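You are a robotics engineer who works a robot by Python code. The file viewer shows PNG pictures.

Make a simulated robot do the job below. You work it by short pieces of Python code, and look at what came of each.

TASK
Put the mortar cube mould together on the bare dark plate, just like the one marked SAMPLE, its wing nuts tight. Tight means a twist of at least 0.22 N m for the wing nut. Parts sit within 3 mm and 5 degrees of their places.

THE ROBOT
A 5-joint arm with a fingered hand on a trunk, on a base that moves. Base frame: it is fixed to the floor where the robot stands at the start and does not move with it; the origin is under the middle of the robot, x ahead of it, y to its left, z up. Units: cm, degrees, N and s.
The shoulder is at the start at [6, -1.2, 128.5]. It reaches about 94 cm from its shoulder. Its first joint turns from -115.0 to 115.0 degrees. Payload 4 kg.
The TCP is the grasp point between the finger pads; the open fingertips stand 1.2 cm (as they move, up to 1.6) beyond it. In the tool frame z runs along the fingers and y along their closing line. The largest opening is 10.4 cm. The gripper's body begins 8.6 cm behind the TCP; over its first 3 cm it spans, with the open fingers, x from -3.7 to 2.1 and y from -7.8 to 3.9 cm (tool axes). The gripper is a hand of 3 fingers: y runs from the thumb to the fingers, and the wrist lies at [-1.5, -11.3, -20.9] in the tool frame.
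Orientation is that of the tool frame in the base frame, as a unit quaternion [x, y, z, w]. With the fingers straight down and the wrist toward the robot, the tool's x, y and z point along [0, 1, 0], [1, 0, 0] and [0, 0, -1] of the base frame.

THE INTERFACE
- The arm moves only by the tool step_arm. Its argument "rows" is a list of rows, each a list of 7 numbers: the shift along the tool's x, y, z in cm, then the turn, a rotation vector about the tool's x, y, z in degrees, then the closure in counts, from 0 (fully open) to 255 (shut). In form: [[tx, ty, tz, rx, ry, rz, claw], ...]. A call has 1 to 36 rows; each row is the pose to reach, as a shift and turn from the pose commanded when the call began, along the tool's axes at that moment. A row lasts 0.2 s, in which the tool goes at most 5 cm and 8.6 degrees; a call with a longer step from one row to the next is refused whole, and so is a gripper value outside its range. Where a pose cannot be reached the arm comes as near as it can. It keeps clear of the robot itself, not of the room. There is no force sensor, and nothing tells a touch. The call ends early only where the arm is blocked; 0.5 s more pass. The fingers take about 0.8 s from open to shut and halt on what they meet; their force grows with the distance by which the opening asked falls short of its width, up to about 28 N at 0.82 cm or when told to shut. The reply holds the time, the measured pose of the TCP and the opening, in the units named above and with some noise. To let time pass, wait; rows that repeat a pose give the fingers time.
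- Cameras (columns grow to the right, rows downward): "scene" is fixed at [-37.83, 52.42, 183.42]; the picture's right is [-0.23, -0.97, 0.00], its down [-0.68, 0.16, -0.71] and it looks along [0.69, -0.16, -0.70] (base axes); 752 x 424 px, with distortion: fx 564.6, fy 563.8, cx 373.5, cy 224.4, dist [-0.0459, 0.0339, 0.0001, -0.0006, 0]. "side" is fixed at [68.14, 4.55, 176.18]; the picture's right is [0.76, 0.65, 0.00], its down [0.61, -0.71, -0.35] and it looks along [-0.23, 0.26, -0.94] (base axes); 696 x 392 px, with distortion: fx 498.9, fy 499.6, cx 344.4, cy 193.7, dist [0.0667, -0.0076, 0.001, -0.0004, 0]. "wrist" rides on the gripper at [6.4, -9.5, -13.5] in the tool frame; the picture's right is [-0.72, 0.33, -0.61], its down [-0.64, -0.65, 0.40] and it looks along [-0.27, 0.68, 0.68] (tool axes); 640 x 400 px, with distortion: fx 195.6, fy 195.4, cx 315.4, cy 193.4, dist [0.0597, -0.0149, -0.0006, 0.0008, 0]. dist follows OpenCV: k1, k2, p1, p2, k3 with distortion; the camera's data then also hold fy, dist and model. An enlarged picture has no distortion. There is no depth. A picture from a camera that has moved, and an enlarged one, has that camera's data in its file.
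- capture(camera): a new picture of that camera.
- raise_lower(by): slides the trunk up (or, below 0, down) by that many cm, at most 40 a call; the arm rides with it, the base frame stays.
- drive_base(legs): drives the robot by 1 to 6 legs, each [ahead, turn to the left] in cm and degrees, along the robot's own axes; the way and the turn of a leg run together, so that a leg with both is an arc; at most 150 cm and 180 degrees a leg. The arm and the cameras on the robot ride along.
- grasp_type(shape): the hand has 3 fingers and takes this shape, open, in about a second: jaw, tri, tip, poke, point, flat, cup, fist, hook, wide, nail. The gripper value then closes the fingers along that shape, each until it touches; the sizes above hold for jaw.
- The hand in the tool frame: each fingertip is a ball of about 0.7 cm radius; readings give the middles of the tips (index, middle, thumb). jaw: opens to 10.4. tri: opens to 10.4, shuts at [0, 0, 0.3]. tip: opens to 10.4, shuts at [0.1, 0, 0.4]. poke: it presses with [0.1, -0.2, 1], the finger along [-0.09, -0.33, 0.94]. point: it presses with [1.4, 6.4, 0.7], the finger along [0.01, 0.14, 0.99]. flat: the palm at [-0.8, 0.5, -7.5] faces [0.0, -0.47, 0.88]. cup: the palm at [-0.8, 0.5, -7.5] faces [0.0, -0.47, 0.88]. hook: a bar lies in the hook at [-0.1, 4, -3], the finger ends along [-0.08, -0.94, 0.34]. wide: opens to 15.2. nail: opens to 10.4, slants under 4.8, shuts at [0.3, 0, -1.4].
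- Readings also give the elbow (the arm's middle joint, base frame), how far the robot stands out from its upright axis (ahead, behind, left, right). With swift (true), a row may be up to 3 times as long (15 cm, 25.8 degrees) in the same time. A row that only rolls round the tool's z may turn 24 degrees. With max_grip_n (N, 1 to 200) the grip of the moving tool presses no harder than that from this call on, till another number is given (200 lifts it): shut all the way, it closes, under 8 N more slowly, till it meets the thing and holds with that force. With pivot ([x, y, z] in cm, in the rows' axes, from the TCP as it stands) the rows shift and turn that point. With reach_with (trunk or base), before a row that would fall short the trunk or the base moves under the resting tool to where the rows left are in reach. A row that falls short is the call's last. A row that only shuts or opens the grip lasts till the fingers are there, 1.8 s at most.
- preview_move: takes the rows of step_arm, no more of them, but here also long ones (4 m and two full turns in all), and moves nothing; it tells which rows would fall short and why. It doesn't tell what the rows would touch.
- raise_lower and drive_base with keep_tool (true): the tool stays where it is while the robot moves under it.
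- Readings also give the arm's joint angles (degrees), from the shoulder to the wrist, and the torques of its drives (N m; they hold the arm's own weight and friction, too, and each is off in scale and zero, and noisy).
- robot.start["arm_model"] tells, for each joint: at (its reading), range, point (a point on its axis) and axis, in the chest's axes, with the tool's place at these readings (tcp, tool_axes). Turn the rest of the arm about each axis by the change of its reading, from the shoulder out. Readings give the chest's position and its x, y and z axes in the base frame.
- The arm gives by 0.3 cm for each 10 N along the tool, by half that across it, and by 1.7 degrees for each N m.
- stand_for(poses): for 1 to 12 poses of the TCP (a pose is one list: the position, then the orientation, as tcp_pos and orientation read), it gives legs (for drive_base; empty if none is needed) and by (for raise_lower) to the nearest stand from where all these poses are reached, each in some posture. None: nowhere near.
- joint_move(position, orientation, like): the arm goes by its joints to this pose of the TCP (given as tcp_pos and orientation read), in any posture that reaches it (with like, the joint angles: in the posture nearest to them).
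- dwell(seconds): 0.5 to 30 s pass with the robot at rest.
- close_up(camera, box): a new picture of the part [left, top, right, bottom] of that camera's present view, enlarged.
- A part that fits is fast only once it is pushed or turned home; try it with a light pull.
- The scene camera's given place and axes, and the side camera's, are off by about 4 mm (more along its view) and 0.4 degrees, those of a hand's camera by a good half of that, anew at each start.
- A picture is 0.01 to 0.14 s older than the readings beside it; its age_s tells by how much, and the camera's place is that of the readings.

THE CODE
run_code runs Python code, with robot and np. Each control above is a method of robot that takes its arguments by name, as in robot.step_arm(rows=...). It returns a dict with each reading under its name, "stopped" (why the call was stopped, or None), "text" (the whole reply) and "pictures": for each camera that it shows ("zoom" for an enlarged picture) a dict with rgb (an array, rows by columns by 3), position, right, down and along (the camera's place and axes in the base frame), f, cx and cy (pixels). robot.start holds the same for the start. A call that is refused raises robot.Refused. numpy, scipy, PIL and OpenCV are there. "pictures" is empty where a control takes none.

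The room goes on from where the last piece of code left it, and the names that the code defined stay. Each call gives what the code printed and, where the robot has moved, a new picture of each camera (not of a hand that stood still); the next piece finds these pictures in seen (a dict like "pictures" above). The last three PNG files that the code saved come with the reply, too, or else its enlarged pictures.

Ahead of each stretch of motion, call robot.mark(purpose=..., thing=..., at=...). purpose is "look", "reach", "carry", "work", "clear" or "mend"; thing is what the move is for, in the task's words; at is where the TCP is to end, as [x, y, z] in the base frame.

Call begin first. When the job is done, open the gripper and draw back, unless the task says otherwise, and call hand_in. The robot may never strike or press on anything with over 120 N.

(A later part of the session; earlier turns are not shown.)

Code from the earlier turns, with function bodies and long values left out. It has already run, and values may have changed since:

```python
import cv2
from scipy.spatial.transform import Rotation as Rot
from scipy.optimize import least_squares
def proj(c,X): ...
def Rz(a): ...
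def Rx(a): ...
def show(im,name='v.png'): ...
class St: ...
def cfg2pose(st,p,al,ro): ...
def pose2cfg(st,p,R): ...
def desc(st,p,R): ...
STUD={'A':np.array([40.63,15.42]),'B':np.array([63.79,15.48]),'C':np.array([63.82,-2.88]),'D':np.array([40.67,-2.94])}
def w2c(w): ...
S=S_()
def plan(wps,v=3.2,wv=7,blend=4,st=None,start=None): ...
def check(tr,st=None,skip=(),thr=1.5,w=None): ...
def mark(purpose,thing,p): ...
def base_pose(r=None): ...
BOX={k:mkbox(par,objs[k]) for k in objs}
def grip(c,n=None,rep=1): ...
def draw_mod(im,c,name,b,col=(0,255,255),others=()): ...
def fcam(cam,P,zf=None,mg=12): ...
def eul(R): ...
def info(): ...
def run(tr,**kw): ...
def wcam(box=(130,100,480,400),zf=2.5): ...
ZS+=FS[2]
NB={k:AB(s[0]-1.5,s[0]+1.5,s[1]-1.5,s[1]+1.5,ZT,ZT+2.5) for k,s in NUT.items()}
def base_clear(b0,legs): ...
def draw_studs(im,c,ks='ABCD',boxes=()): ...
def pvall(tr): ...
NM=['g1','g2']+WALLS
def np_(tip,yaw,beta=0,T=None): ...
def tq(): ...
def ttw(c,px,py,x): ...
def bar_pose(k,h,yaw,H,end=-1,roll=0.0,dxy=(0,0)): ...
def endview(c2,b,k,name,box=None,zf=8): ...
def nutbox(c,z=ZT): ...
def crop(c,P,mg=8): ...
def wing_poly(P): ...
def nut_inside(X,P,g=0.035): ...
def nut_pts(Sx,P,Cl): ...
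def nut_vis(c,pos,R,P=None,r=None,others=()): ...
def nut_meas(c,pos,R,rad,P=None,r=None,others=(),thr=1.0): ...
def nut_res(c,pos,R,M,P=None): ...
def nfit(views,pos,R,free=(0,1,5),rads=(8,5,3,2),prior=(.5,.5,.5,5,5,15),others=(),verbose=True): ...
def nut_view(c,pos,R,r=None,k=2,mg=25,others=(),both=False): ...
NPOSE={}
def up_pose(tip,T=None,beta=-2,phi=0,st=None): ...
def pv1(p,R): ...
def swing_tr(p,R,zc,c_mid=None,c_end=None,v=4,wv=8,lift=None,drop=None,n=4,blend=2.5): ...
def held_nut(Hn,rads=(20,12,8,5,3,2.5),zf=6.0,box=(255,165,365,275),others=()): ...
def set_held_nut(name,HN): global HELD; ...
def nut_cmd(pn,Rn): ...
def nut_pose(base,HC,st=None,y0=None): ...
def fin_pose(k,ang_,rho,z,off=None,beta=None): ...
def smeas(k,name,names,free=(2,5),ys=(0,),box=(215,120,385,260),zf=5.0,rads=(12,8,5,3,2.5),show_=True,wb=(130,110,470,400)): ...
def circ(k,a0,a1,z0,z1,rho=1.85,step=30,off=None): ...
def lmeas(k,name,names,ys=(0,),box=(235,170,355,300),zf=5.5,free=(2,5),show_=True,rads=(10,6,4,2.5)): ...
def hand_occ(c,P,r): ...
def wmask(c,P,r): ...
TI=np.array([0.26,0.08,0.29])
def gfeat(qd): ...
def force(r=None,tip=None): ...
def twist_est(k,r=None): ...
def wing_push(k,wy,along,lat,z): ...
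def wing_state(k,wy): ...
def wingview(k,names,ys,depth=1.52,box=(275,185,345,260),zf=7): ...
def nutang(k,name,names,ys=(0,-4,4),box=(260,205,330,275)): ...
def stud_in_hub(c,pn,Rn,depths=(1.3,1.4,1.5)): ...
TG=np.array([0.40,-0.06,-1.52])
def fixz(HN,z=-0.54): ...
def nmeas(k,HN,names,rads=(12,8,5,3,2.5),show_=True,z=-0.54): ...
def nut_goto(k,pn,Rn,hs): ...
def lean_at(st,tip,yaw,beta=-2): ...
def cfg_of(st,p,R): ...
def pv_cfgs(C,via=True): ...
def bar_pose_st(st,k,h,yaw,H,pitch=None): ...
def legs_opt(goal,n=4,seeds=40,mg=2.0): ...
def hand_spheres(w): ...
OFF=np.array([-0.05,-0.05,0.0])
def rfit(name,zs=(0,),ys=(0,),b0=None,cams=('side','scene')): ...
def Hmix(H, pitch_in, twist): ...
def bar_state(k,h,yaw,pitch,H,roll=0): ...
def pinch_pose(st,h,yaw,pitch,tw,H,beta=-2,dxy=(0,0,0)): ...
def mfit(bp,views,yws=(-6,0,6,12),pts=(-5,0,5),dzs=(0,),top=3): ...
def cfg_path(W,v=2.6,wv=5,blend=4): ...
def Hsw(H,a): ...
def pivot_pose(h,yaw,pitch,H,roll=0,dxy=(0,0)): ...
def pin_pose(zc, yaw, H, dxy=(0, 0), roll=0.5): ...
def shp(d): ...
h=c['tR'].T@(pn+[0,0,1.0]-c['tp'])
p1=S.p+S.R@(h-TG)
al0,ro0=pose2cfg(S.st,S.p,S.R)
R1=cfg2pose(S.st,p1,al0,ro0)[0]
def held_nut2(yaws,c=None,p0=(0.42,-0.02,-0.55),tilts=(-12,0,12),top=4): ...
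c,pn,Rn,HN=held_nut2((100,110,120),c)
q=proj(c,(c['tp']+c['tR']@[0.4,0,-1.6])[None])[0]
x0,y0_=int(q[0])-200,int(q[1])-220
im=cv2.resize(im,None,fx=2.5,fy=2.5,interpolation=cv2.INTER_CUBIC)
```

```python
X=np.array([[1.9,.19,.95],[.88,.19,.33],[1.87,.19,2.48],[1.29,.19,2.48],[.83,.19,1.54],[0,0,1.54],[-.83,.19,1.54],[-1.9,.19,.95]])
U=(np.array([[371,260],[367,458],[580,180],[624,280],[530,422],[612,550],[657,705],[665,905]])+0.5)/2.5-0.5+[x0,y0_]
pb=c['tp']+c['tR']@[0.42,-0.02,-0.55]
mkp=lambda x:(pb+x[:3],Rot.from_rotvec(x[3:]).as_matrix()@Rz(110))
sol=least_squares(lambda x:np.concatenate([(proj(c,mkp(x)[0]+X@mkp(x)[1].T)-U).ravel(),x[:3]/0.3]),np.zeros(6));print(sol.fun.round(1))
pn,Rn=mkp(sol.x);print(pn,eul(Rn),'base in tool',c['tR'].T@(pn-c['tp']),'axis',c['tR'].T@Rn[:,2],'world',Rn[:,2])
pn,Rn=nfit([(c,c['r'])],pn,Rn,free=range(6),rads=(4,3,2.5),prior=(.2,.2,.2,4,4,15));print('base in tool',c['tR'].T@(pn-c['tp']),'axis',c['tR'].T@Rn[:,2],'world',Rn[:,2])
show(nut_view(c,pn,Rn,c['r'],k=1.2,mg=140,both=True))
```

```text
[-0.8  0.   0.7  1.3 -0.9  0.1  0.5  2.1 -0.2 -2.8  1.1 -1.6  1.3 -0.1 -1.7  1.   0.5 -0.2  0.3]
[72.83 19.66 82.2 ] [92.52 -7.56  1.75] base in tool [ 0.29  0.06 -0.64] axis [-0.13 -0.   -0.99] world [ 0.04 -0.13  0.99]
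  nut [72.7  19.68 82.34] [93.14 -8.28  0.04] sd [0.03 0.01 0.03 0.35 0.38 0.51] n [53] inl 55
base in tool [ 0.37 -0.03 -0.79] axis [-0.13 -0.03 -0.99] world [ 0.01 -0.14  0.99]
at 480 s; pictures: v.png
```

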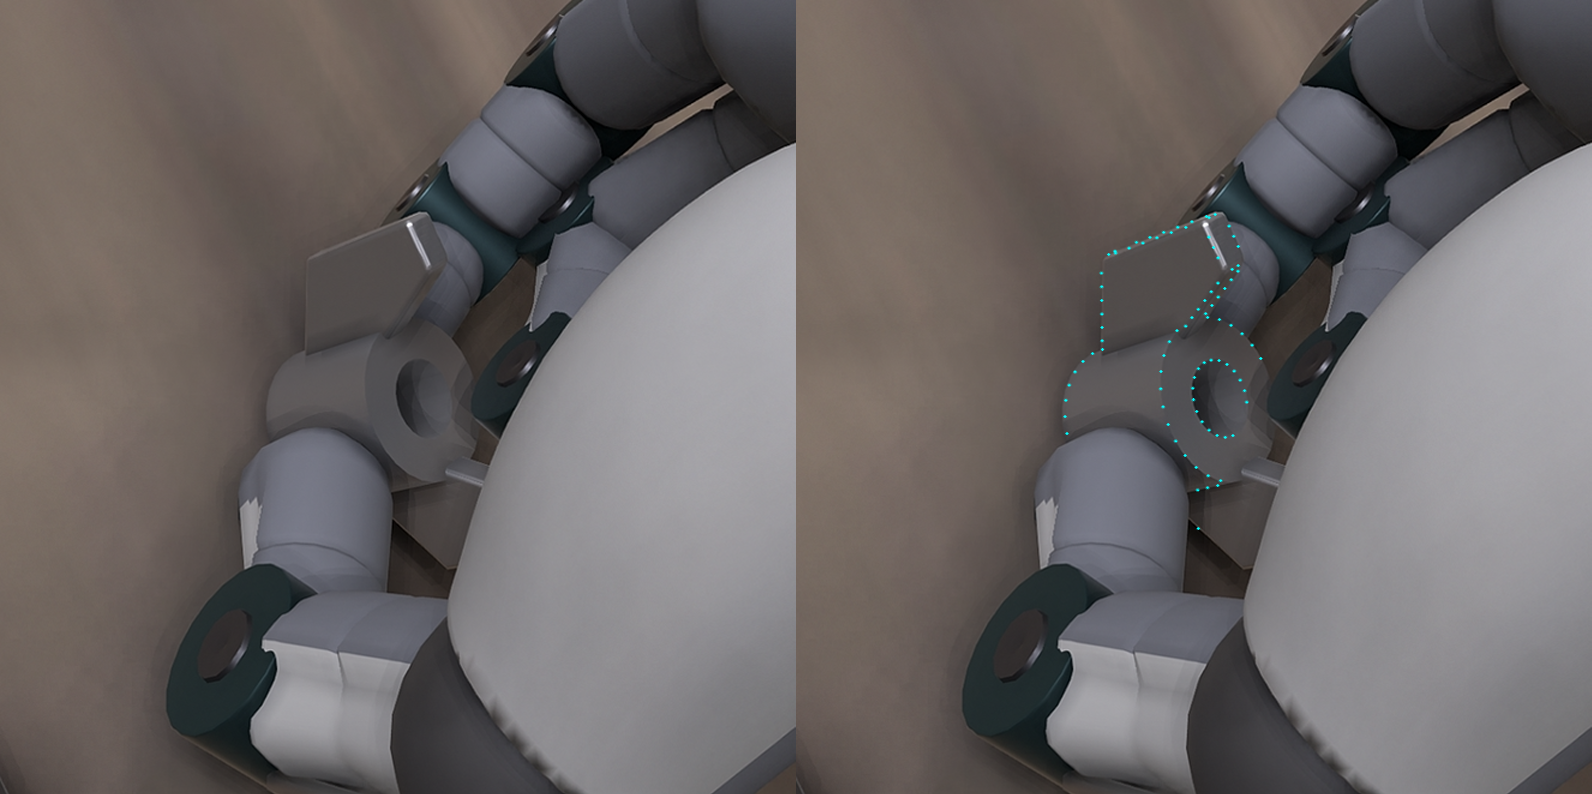

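```python
HN=fixz((c['tR'].T@(pn-c['tp']),c['tR'].T@Rn),-0.66);set_held_nut('n2',HN);print(HN[0])
pB,RB_=nut_pose(np.array([*STUD['B'],ZS+0.55])-[0.0,0.0,0],HN);print(pB,cfg_of(S.st,pB,RB_),desc(S.st,pB,RB_))
a0,r0=pose2cfg(S.st,S.p,S.R);a1,r1=pose2cfg(S.st,pB,RB_)
Wp=[(S.p+[0,0,1.0],a0,r0,None),(S.p+[0,0,6.5],a0,r0,None),(np.array([71.0,18.6,91.6]),(2*a0+a1)/3,(2*r0+r1)/3,None),(pB+[1.5,0.6,1.2],a1,r1,None),(pB+[0,0,0.6],a1,r1,None),(pB,a1,r1,None)]
tr=plan(Wp,v=3.0,wv=7,blend=1.8);tr=[(S.p+[0,0,0.7],S.R,255)]+tr
check(tr,thr=1.5,w=1.1);print(pvall(tr))
for p,R,cc_ in tr: print(p.round(1),cfg_of(S.st,p,R).round(0))
```

```text
[ 0.3   0.07 -0.66]
[64.34 15.32 90.6 ] [ 31.68  15.64 -34.83  35.82 -12.73] al 36 ro -13 q [-32.  91. 126. -73. -13.] wrist [ 55.8   8.8 111.9] wrad 15.6 err 0.00
10 rows q [-32.  86. 101. -73. -13.] [-28. 100. 127. -60.  -0.] OK {'table': (0.72, 1, 22), 'held-table': (0.42, 1), 'r1': (1.35, 1, 31), 'studB': (0.7, 9, 0), 'held-studB': (0.55, 9)}
every row is in reach
[73.  19.6 82.2] [ 28.  24. -44.  39.  -0.]
[73.  19.6 82.1] [ 28.  24. -44.  39.  -0.]
[73.  19.6 84.1] [ 28.  24. -42.  39.  -0.]
[73.  19.5 86.7] [ 28.  24. -39.  39.  -0.]
[72.3 19.2 89.2] [ 29.  23. -37.  39.  -1.]
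[70.9 18.5 91.3] [ 29.  22. -35.  38.  -4.]
[68.6 17.3 91.7] [ 30.  20. -34.  37.  -8.]
[66.2 16.1 91.7] [ 31.  18. -34.  36. -12.]
[64.5 15.4 91.2] [ 32.  16. -34.  36. -13.]
[64.3 15.3 90.6] [ 32.  16. -35.  36. -13.]
at 480 s; pictures: scene, wrist, side
```

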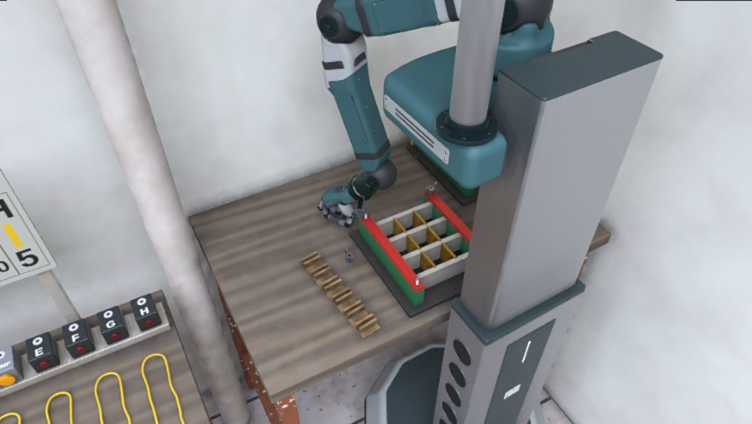

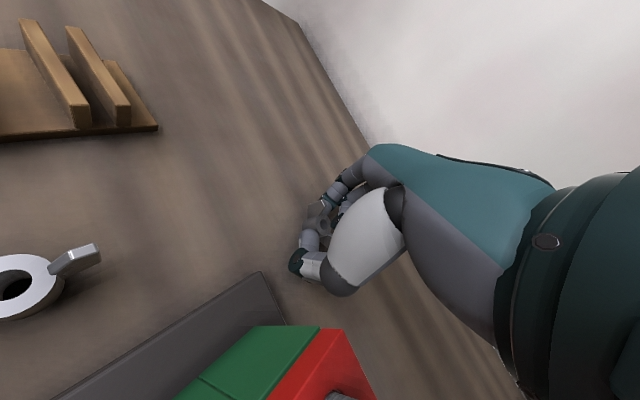

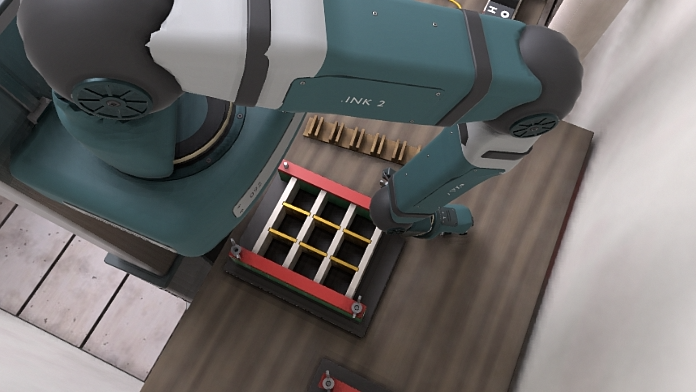

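```python
mark('carry','wing nut',pB-[0,0,1.4])
run([tr[0]]+tr[2:]);info()
NM2=NM+['r1']
pn,Rn,HN=nmeas('B',HN,NM2,rads=(8,5,3,2.5),z=-0.66)
cc=nmeas.cc;im=cc['rgb'].copy();draw_studs(im,cc,'B',[]);draw_mod(im,cc,'r1',BOX['r1'],(255,0,255));show(im,'b.png')
```

```text
t 482.5 St(42.77,0.15,h=1.95,z=146.7) p [64.34 15.32 90.6 ] meas-cmd [-0.07 -0.05  0.08] [ 0.18  0.16 -0.08] w 0.96 q [-31.9  91.1 126.  -73.  -12.4] tq [-0.34 -9.54  2.83 -0.62  0.17] tips [ 0.43  1.17 -1.2  -0.86 -0.25 -5.94  0.3  -1.47 -1.52]
  nut [63.91 15.63 91.38] [110.18   1.47   2.23] sd [0.04 0.01 0.04 0.4  0.42 0.58] n [56] inl 55
  in tool: base [ 0.35 -0.01 -0.73] hub [ 0.23  0.   -1.72] axis [-0.12  0.01 -0.99] world axis [0.03 0.04 1.  ]
  sloc inl 177 drot 0.26 dpos 0.24 tcp-cmd [-0.06 -0.23  0.04]
  nut base - stud top [-0.09 -0.24  0.59] axis [0.03 0.04 1.  ] yaw 110.3 F [-0.04 -0.48  1.63]
at 482 s; pictures: scene, wrist, side, v.png, b.png
```

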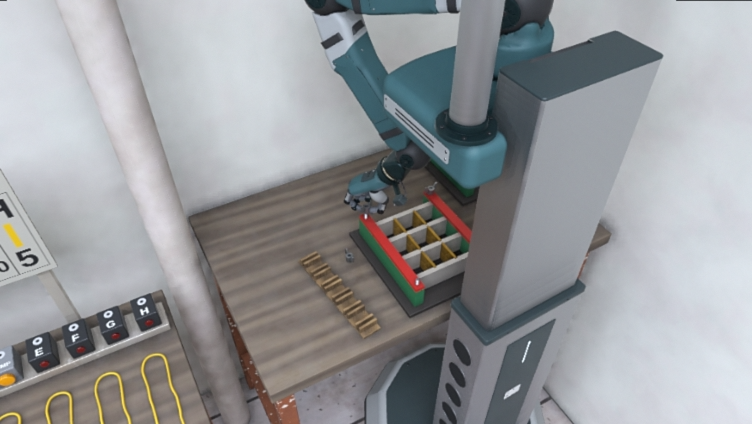

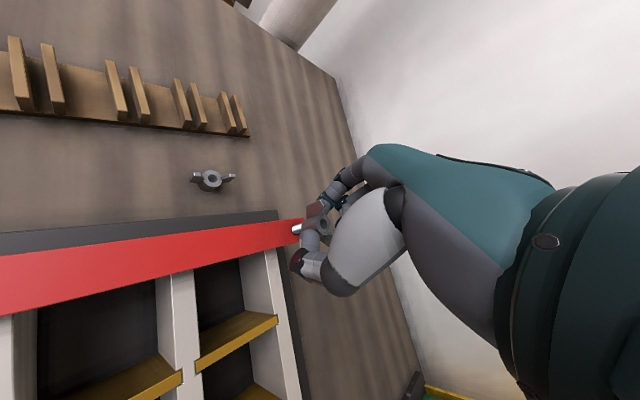

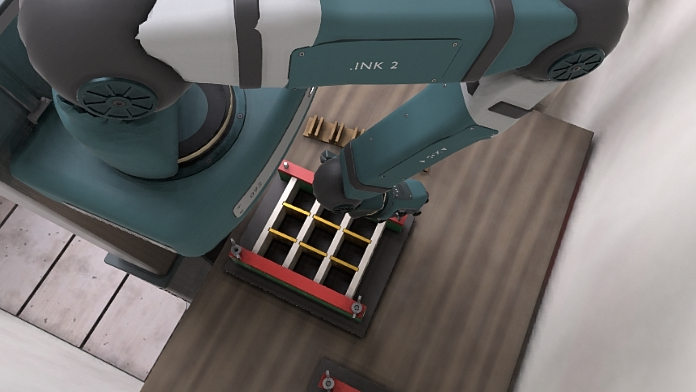

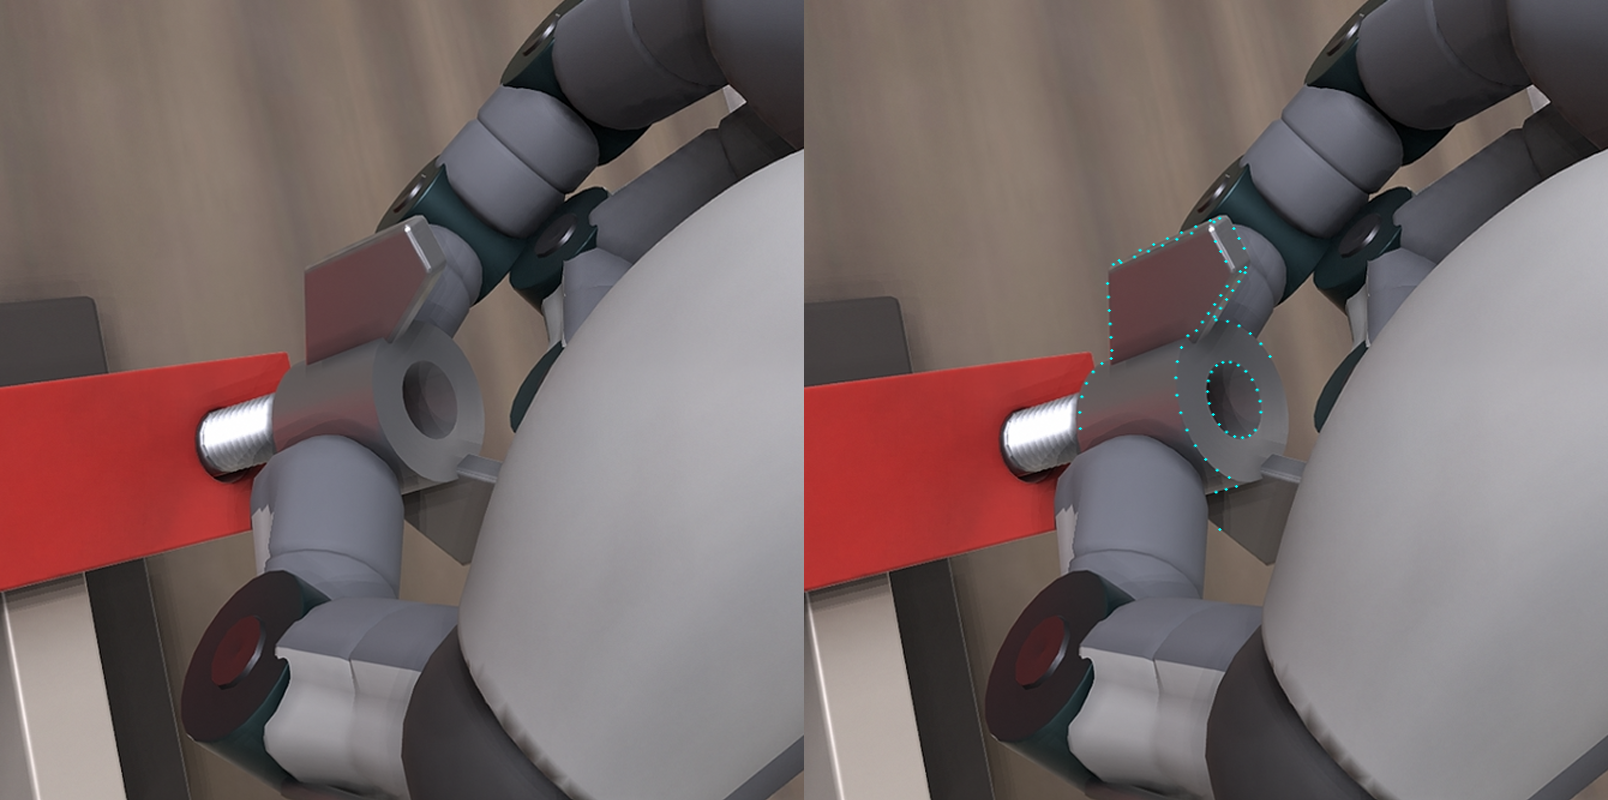

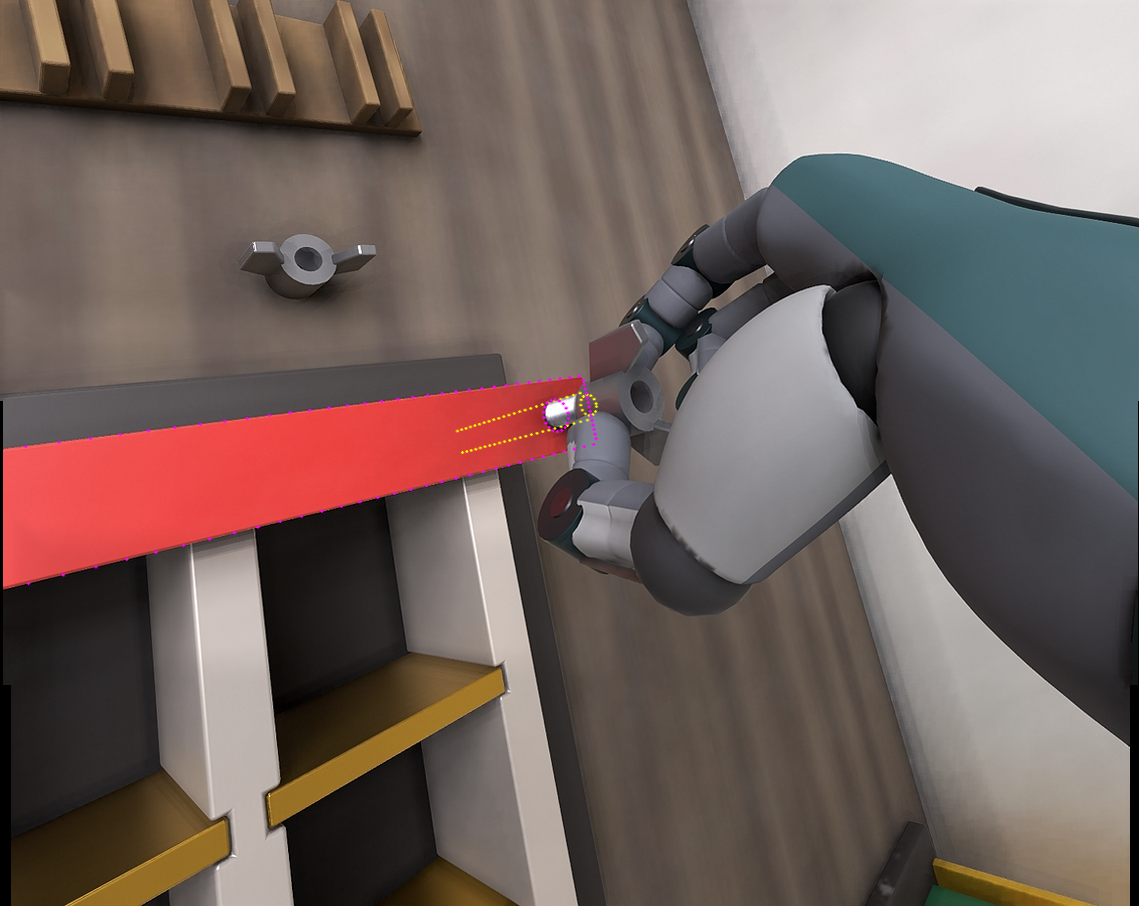

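```python
run(nut_goto('B',pn,Rn,(0.35,0.2)));info()
pn,Rn,HN=nmeas('B',HN,NM2,rads=(8,5,3,2.5),z=-0.66)
cs=fcam('scene',nutbox(STUD['B'],ZS-1),6,14)
im=nut_view(cs,pn,Rn,k=5,mg=40,both=True);show(im,'b.png')
cw_=dict(nmeas.c);d=nmeas.cc['tR']@cw_['tR'].T;cw_['R']=cw_['R']@d.T;cw_['C']=nmeas.cc['tp']+d@(cw_['C']-cw_['tp']);cw_['tp'],cw_['tR']=nmeas.cc['tp'],nmeas.cc['tR']
p2,R2=nfit([(cw_,cw_['r']),(cs,None)],pn,Rn,free=range(6),rads=(4,3,2),prior=(.2,.2,.2,4,4,15));print(p2-[*STUD['B'],ZS],R2[:,2])
```

```text
t 483.2 St(42.78,0.15,h=1.95,z=146.7) p [64.45 15.58 90.21] meas-cmd [-0.08 -0.05  0.02] [ 0.28  0.3  -0.13] w 0.96 q [-32.   93.2 124.8 -76.4 -10.4] tq [-0.29 -9.78  3.16 -0.78  0.13] tips [ 0.4   1.27 -1.31 -0.86 -0.25 -5.94  0.3  -1.47 -1.52]
  nut [64.02 15.8  91.  ] [108.85  -0.15   0.21] sd [0.04 0.01 0.04 0.34 0.38 0.52] n [59] inl 60
  in tool: base [ 0.35 -0.03 -0.74] hub [ 0.23 -0.01 -1.73] axis [-0.12  0.02 -0.99] world axis [0. 0. 1.]
  sloc inl 160 drot 0.28 dpos 0.15 tcp-cmd [-0.04 -0.15 -0.02]
  nut base - stud top [0.03 0.08 0.16] axis [0. 0. 1.] yaw 109.0 F [-0.14  0.22 -0.16]
  nut [64.12 15.75 90.87] [109.97  -0.85   0.13] sd [0.02 0.01 0.02 0.34 0.45 0.44] n [47, 37] inl 77
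[-0.03  0.09  0.21] [ 0.01 -0.01  1.  ]
at 483 s; pictures: scene, wrist, side, v.png, b.png
```

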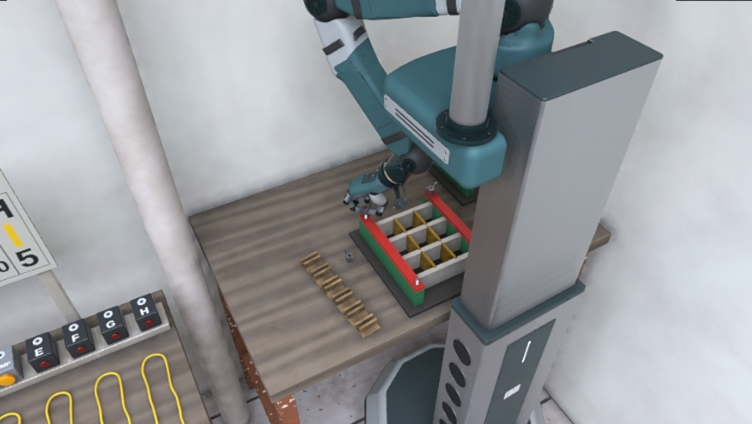

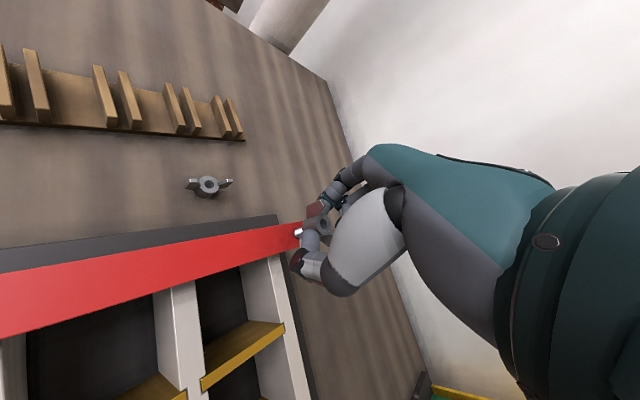

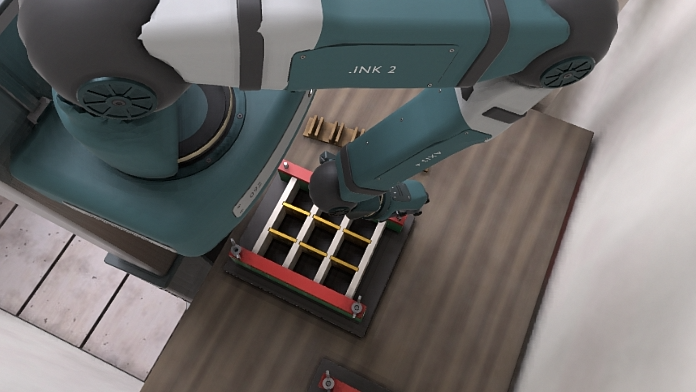

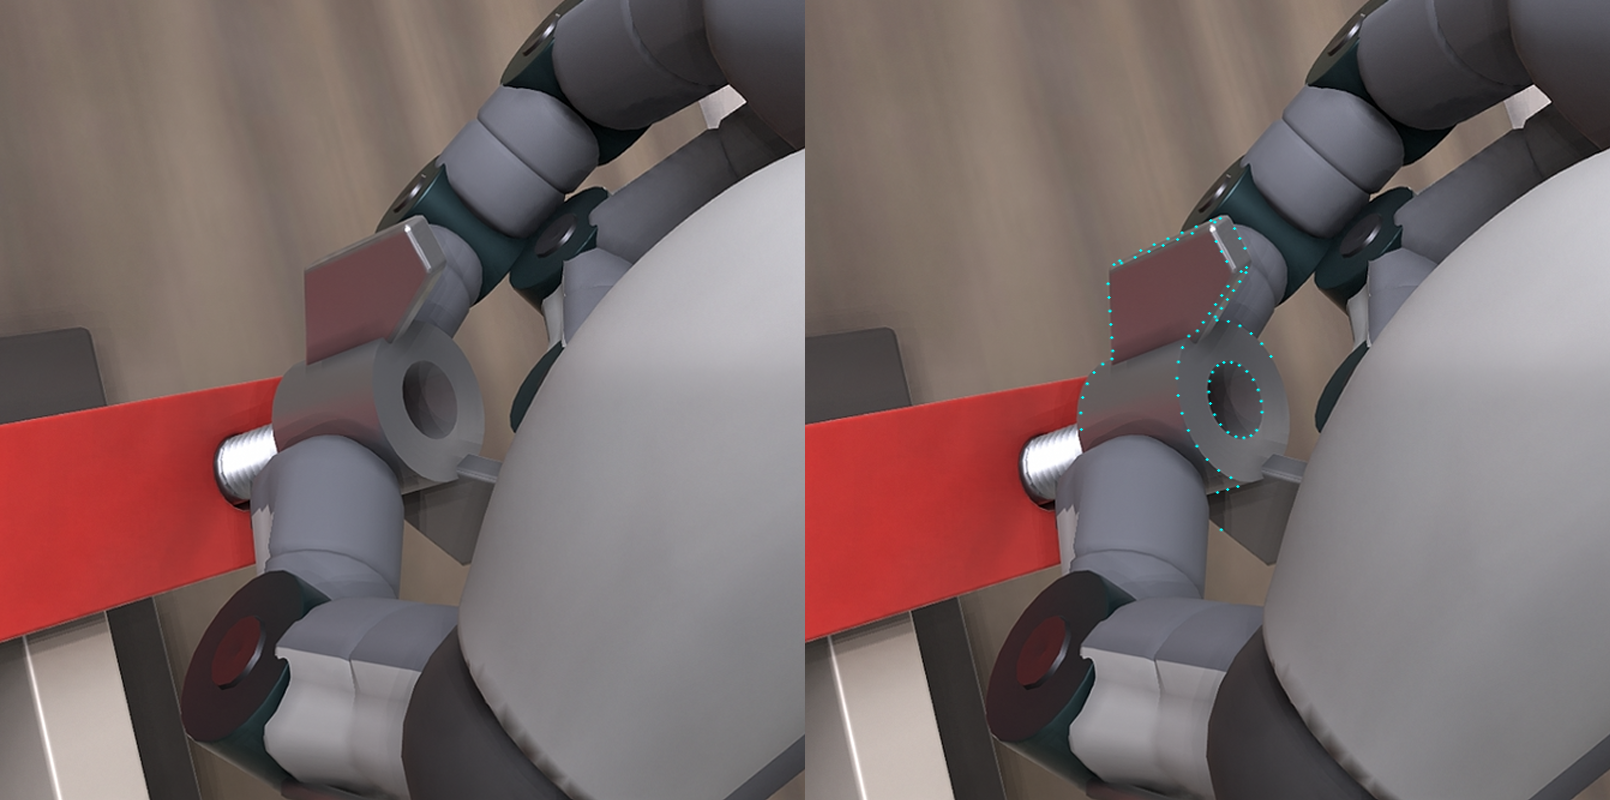

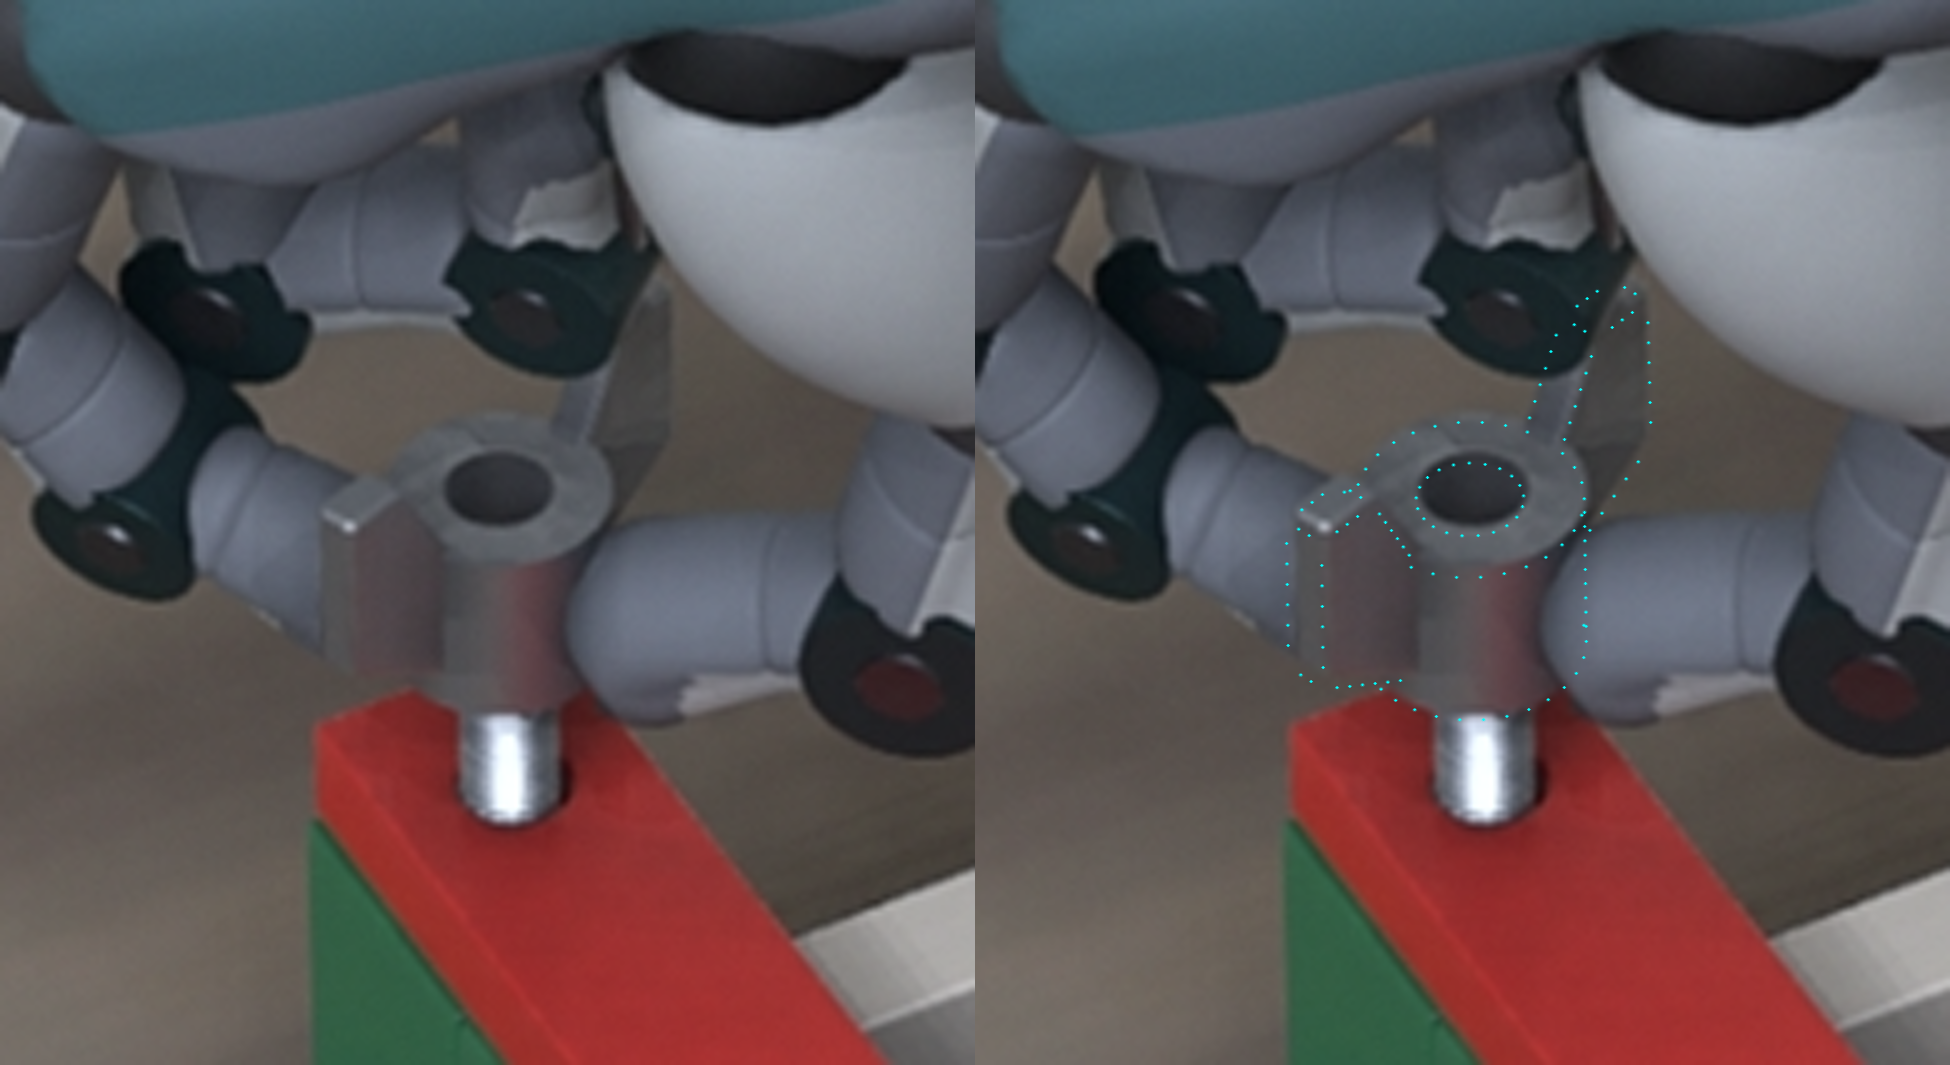

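```python
pm=(pn+p2)/2+[0,0.015,0]
run(nut_goto('B',pm,Rn,(0.08,-0.08,-0.25,-0.45,-0.65,-0.85)));info()
pn,Rn,HN=nmeas('B',HN,NM2,rads=(8,5,3,2.5),z=-0.7)
cs=fcam('scene',nutbox(STUD['B'],ZS-1),6,14)
im=nut_view(cs,pn,Rn,k=3,mg=40,both=True);show(im,'b.png')
```

```text
t 484.8 St(42.78,0.15,h=1.95,z=146.7) p [64.45 15.49 89.18] meas-cmd [-0.27 -0.07  0.03] [-0.03  0.53  0.02] w 0.96 q [-31.8  94.8 123.  -76.2 -10.6] tq [ 0.07 -9.55  3.49 -0.55  0.02] tips [ 0.33  1.24 -1.24 -0.86 -0.25 -5.94  0.3  -1.47 -1.52]
  nut [63.98 15.68 89.96] [109.28  -0.42   0.17] sd [0.03 0.01 0.03 0.33 0.39 0.53] n [62] inl 62
  in tool: base [ 0.36 -0.02 -0.74] hub [ 0.24 -0.   -1.73] axis [-0.12  0.02 -0.99] world axis [-0.   -0.01  1.  ]
  sloc inl 147 drot 0.26 dpos 0.15 tcp-cmd [-0.01 -0.14  0.05]
  nut base - stud top [ 0.01 -0.01 -0.77] axis [ 0.01 -0.    1.  ] yaw 109.3 F [-0.65  2.13  0.13]
at 485 s; pictures: scene, wrist, side, v.png, b.png
```

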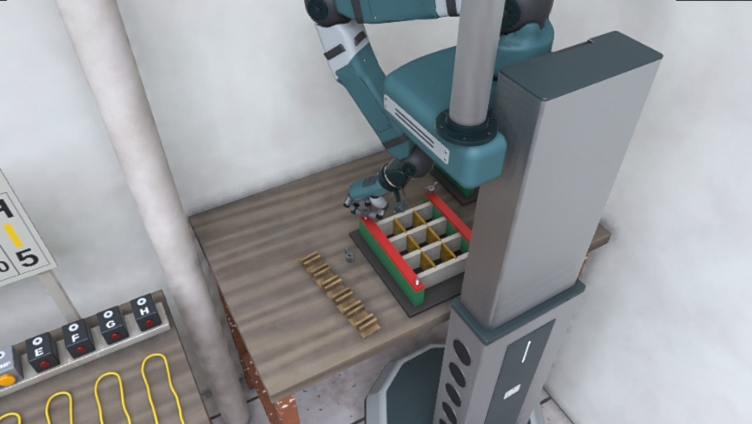

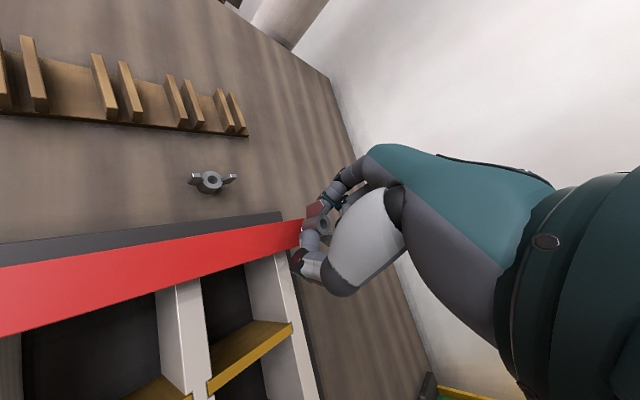

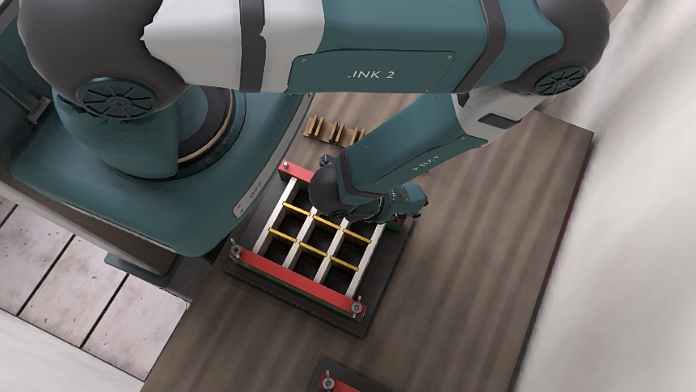

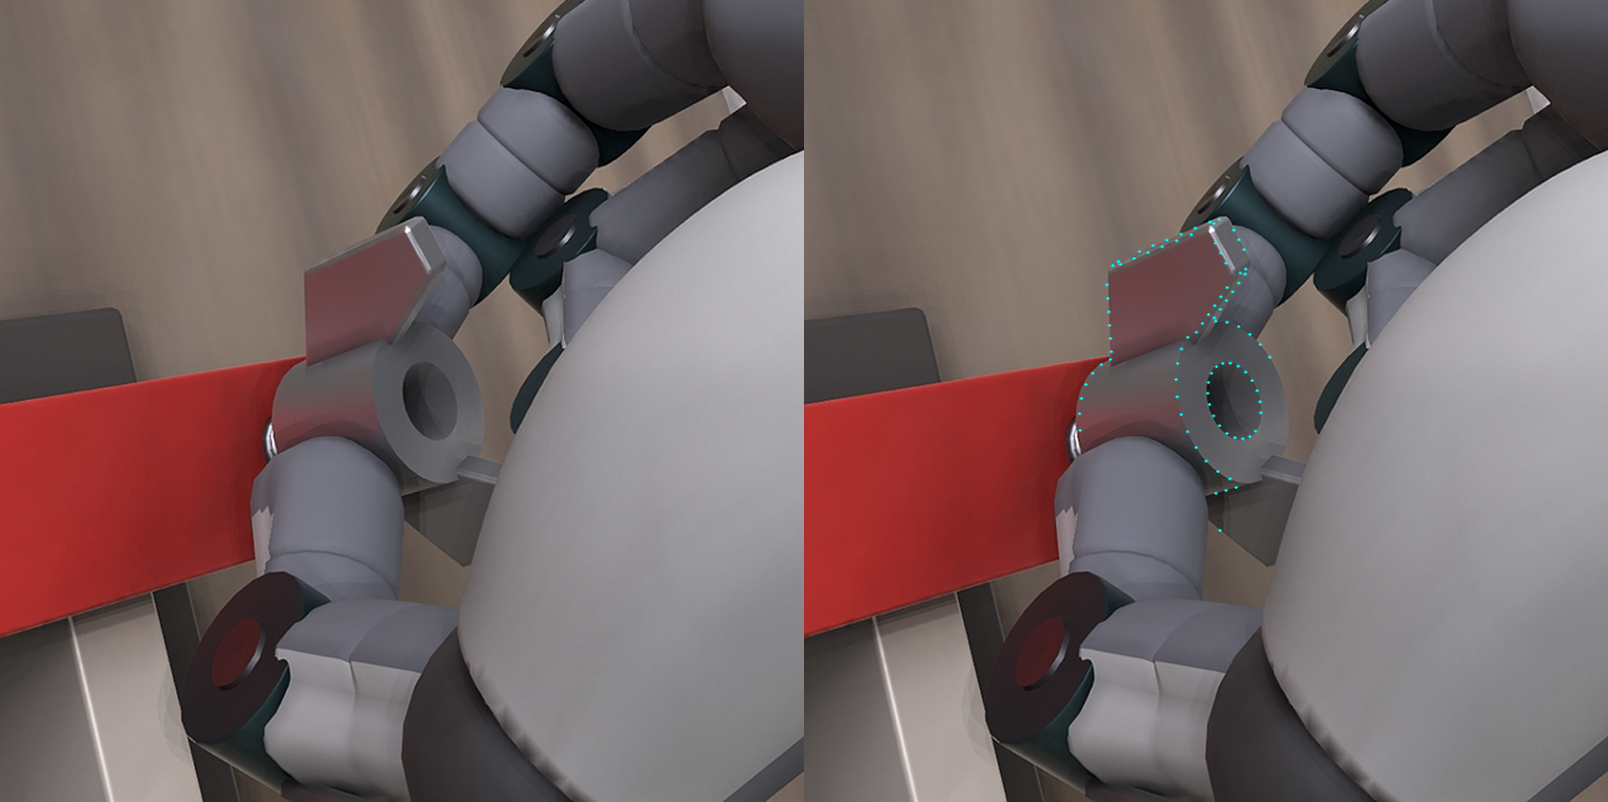

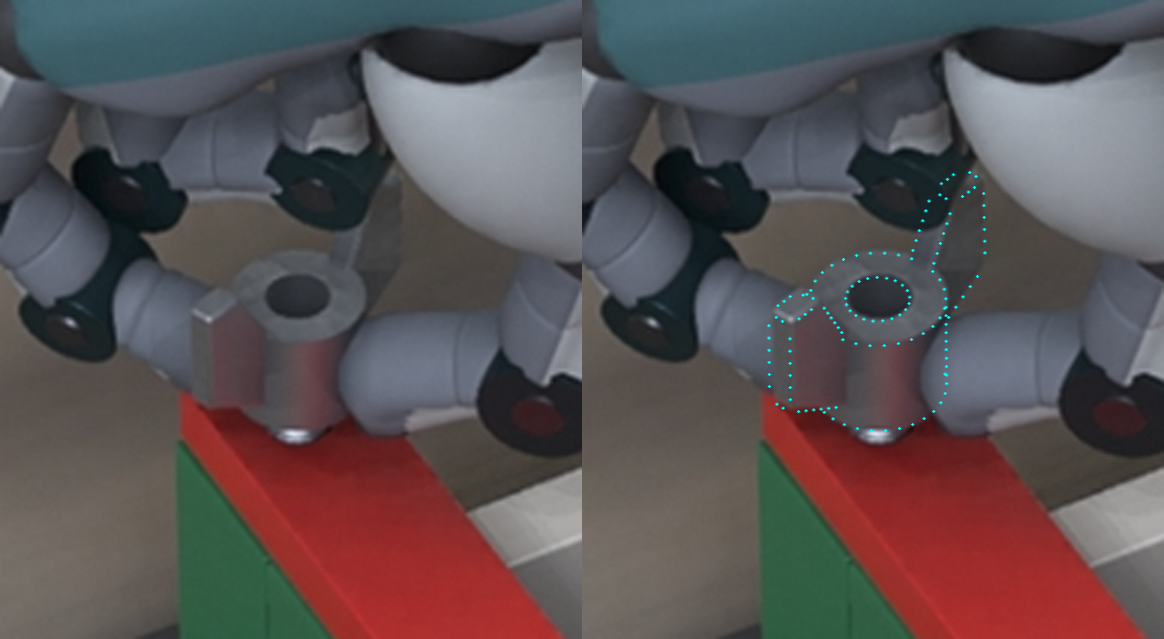

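```python
print(base_clear(base_pose(),[(-20.8,-1.0)]))
mark('clear','wing nut',S.p+[0,0,4.5]);grip(w2c(3.05))
HELD=None
tr=[(S.p+[0,0,z],S.R,S.c) for z in(0.8,2.4,3.9,4.5)];print(pvall(tr));run(tr)
cs=fcam('scene',nutbox(STUD['B'],ZS-1),6,14)
p2,R2=nfit([(cs,None)],np.array([*STUD['B'],89.8]),Rz(109.3),free=(2,5),rads=(4,3,2),prior=(.05,.05,.3,4,4,15))
NPOSE['n2']=(p2,R2);NB['n2']=(p2+[0,0,1.25],R2,(3.8,1.8,2.5))
show(nut_view(cs,p2,R2,k=3,mg=40,both=True));print(NB['n4'])
check([(S.p+[-d,-d*0.03,0],S.R,S.c) for d in np.arange(0,22,1.)],st=St(S.st.J[0]-21,-0.4,1,146.7),thr=3)
```

```text
(array([16.08, -0.61,  0.7 ]), np.float64(2.3751123523998245), np.float64(1.8514560091807113))
every row is in reach
  nut [64.15 15.66 89.79] [108.54   0.     0.  ] sd [0.01 0.4 ] n [96] inl 96
(array([40.98, -2.74, 91.06]), array([[ 0.74,  0.67,  0.  ],
       [-0.67,  0.74,  0.  ],
       [ 0.  ,  0.  ,  1.  ]]), (3.8, 1.8, 2.5))
22 rows q [-32.  78. 108. -78. -21.] [-19.  88. 131. -44. -11.] OK {'n2': (2.08, 3, 0)}
at 488 s; pictures: scene, wrist, side, v.png
```

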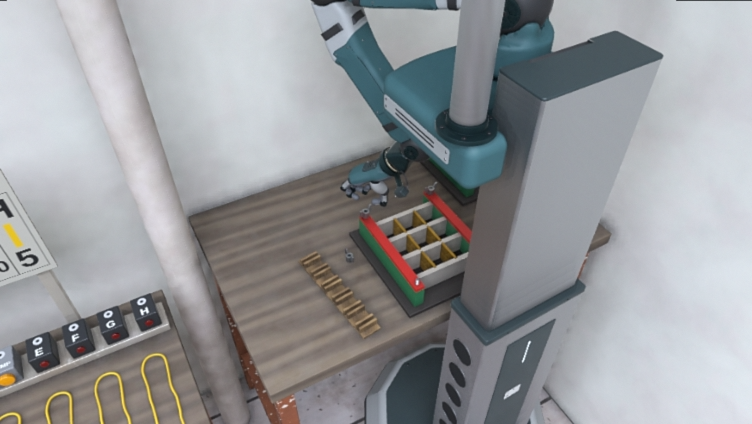

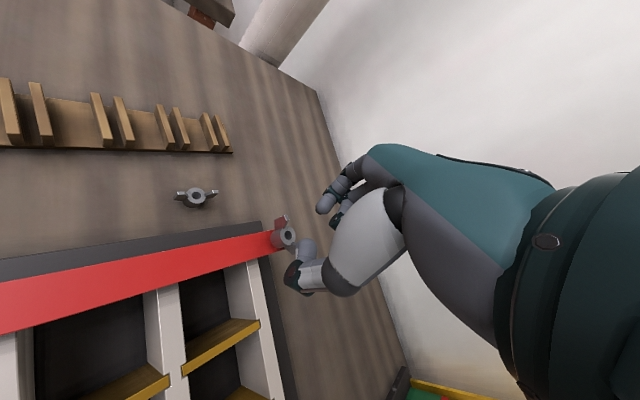

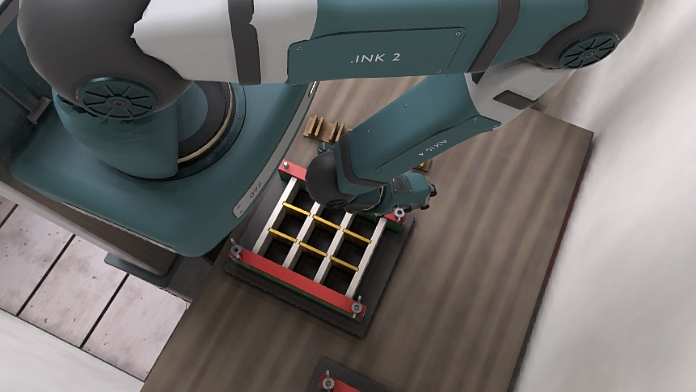

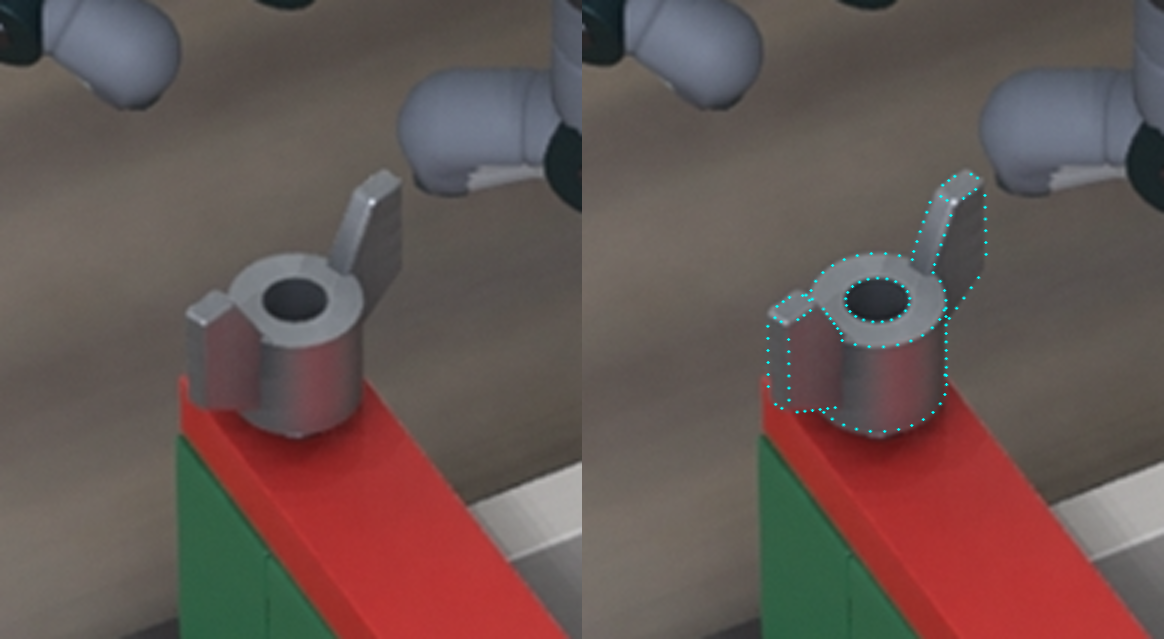

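```python
st=St(22.1,-0.5,0.7,146.7)
pg,Rg=up_pose(NPOSE['n1'][0]+[0,0,1.0]-OFF,beta=1,st=st);print('n1',up_pose.y,cfg_of(st,pg,Rg).round(1),pv_cfgs([cfg_of(st,pg,Rg)]))
for ph in(-8,0,8):
    p,R=up_pose([*STUD['A'],ZS+2.5],phi=ph,st=st);C=cfg_of(st,p,R);print('A',ph,C.round(1),pv_cfgs([C]))
for k in 'ADB':
    C=[]
    for a in(0,90,180,270):
        p,R=up_pose([*(STUD[k]+1.85*np.array([np.cos(np.radians(a)),np.sin(np.radians(a))])),91.5],TI,-8,st=st);C.append(cfg_of(st,p,R))
    print(k,np.array(C).round(1).tolist(),pv_cfgs(C))
```

```text
n1 29.015511823177416 [ 28.3  33.2 -44.   36.   -0. ] ok
A -8 [ 34.2  12.2 -35.   39.7  12.6] ok
A 0 [ 35.4  12.8 -34.5  39.   -0. ] ok
A 8 [ 36.9  12.9 -34.5  39.7 -12.6] ok
A [[33.4, 11.9, -35.8, 45.0, -0.0], [39.0, 11.7, -35.8, 45.0, -0.0], [38.5, 9.1, -35.8, 45.0, -0.0], [32.2, 9.3, -35.8, 45.0, -0.0]] ok
D [[-11.7, 6.5, -35.8, 45.0, -0.0], [-7.2, 4.5, -35.8, 45.0, -0.0], [-14.1, 2.8, -35.8, 45.0, -0.0], [-18.2, 5.0, -35.8, 45.0, -0.0]] ok
B [[17.3, 32.5, -35.8, 45.0, -0.0], [20.3, 31.4, -35.8, 45.0, -0.0], [18.9, 29.0, -35.8, 45.0, -0.0], [15.8, 30.1, -35.8, 45.0, -0.0]] ok
at 488 s; pictures: scene, wrist, side
```

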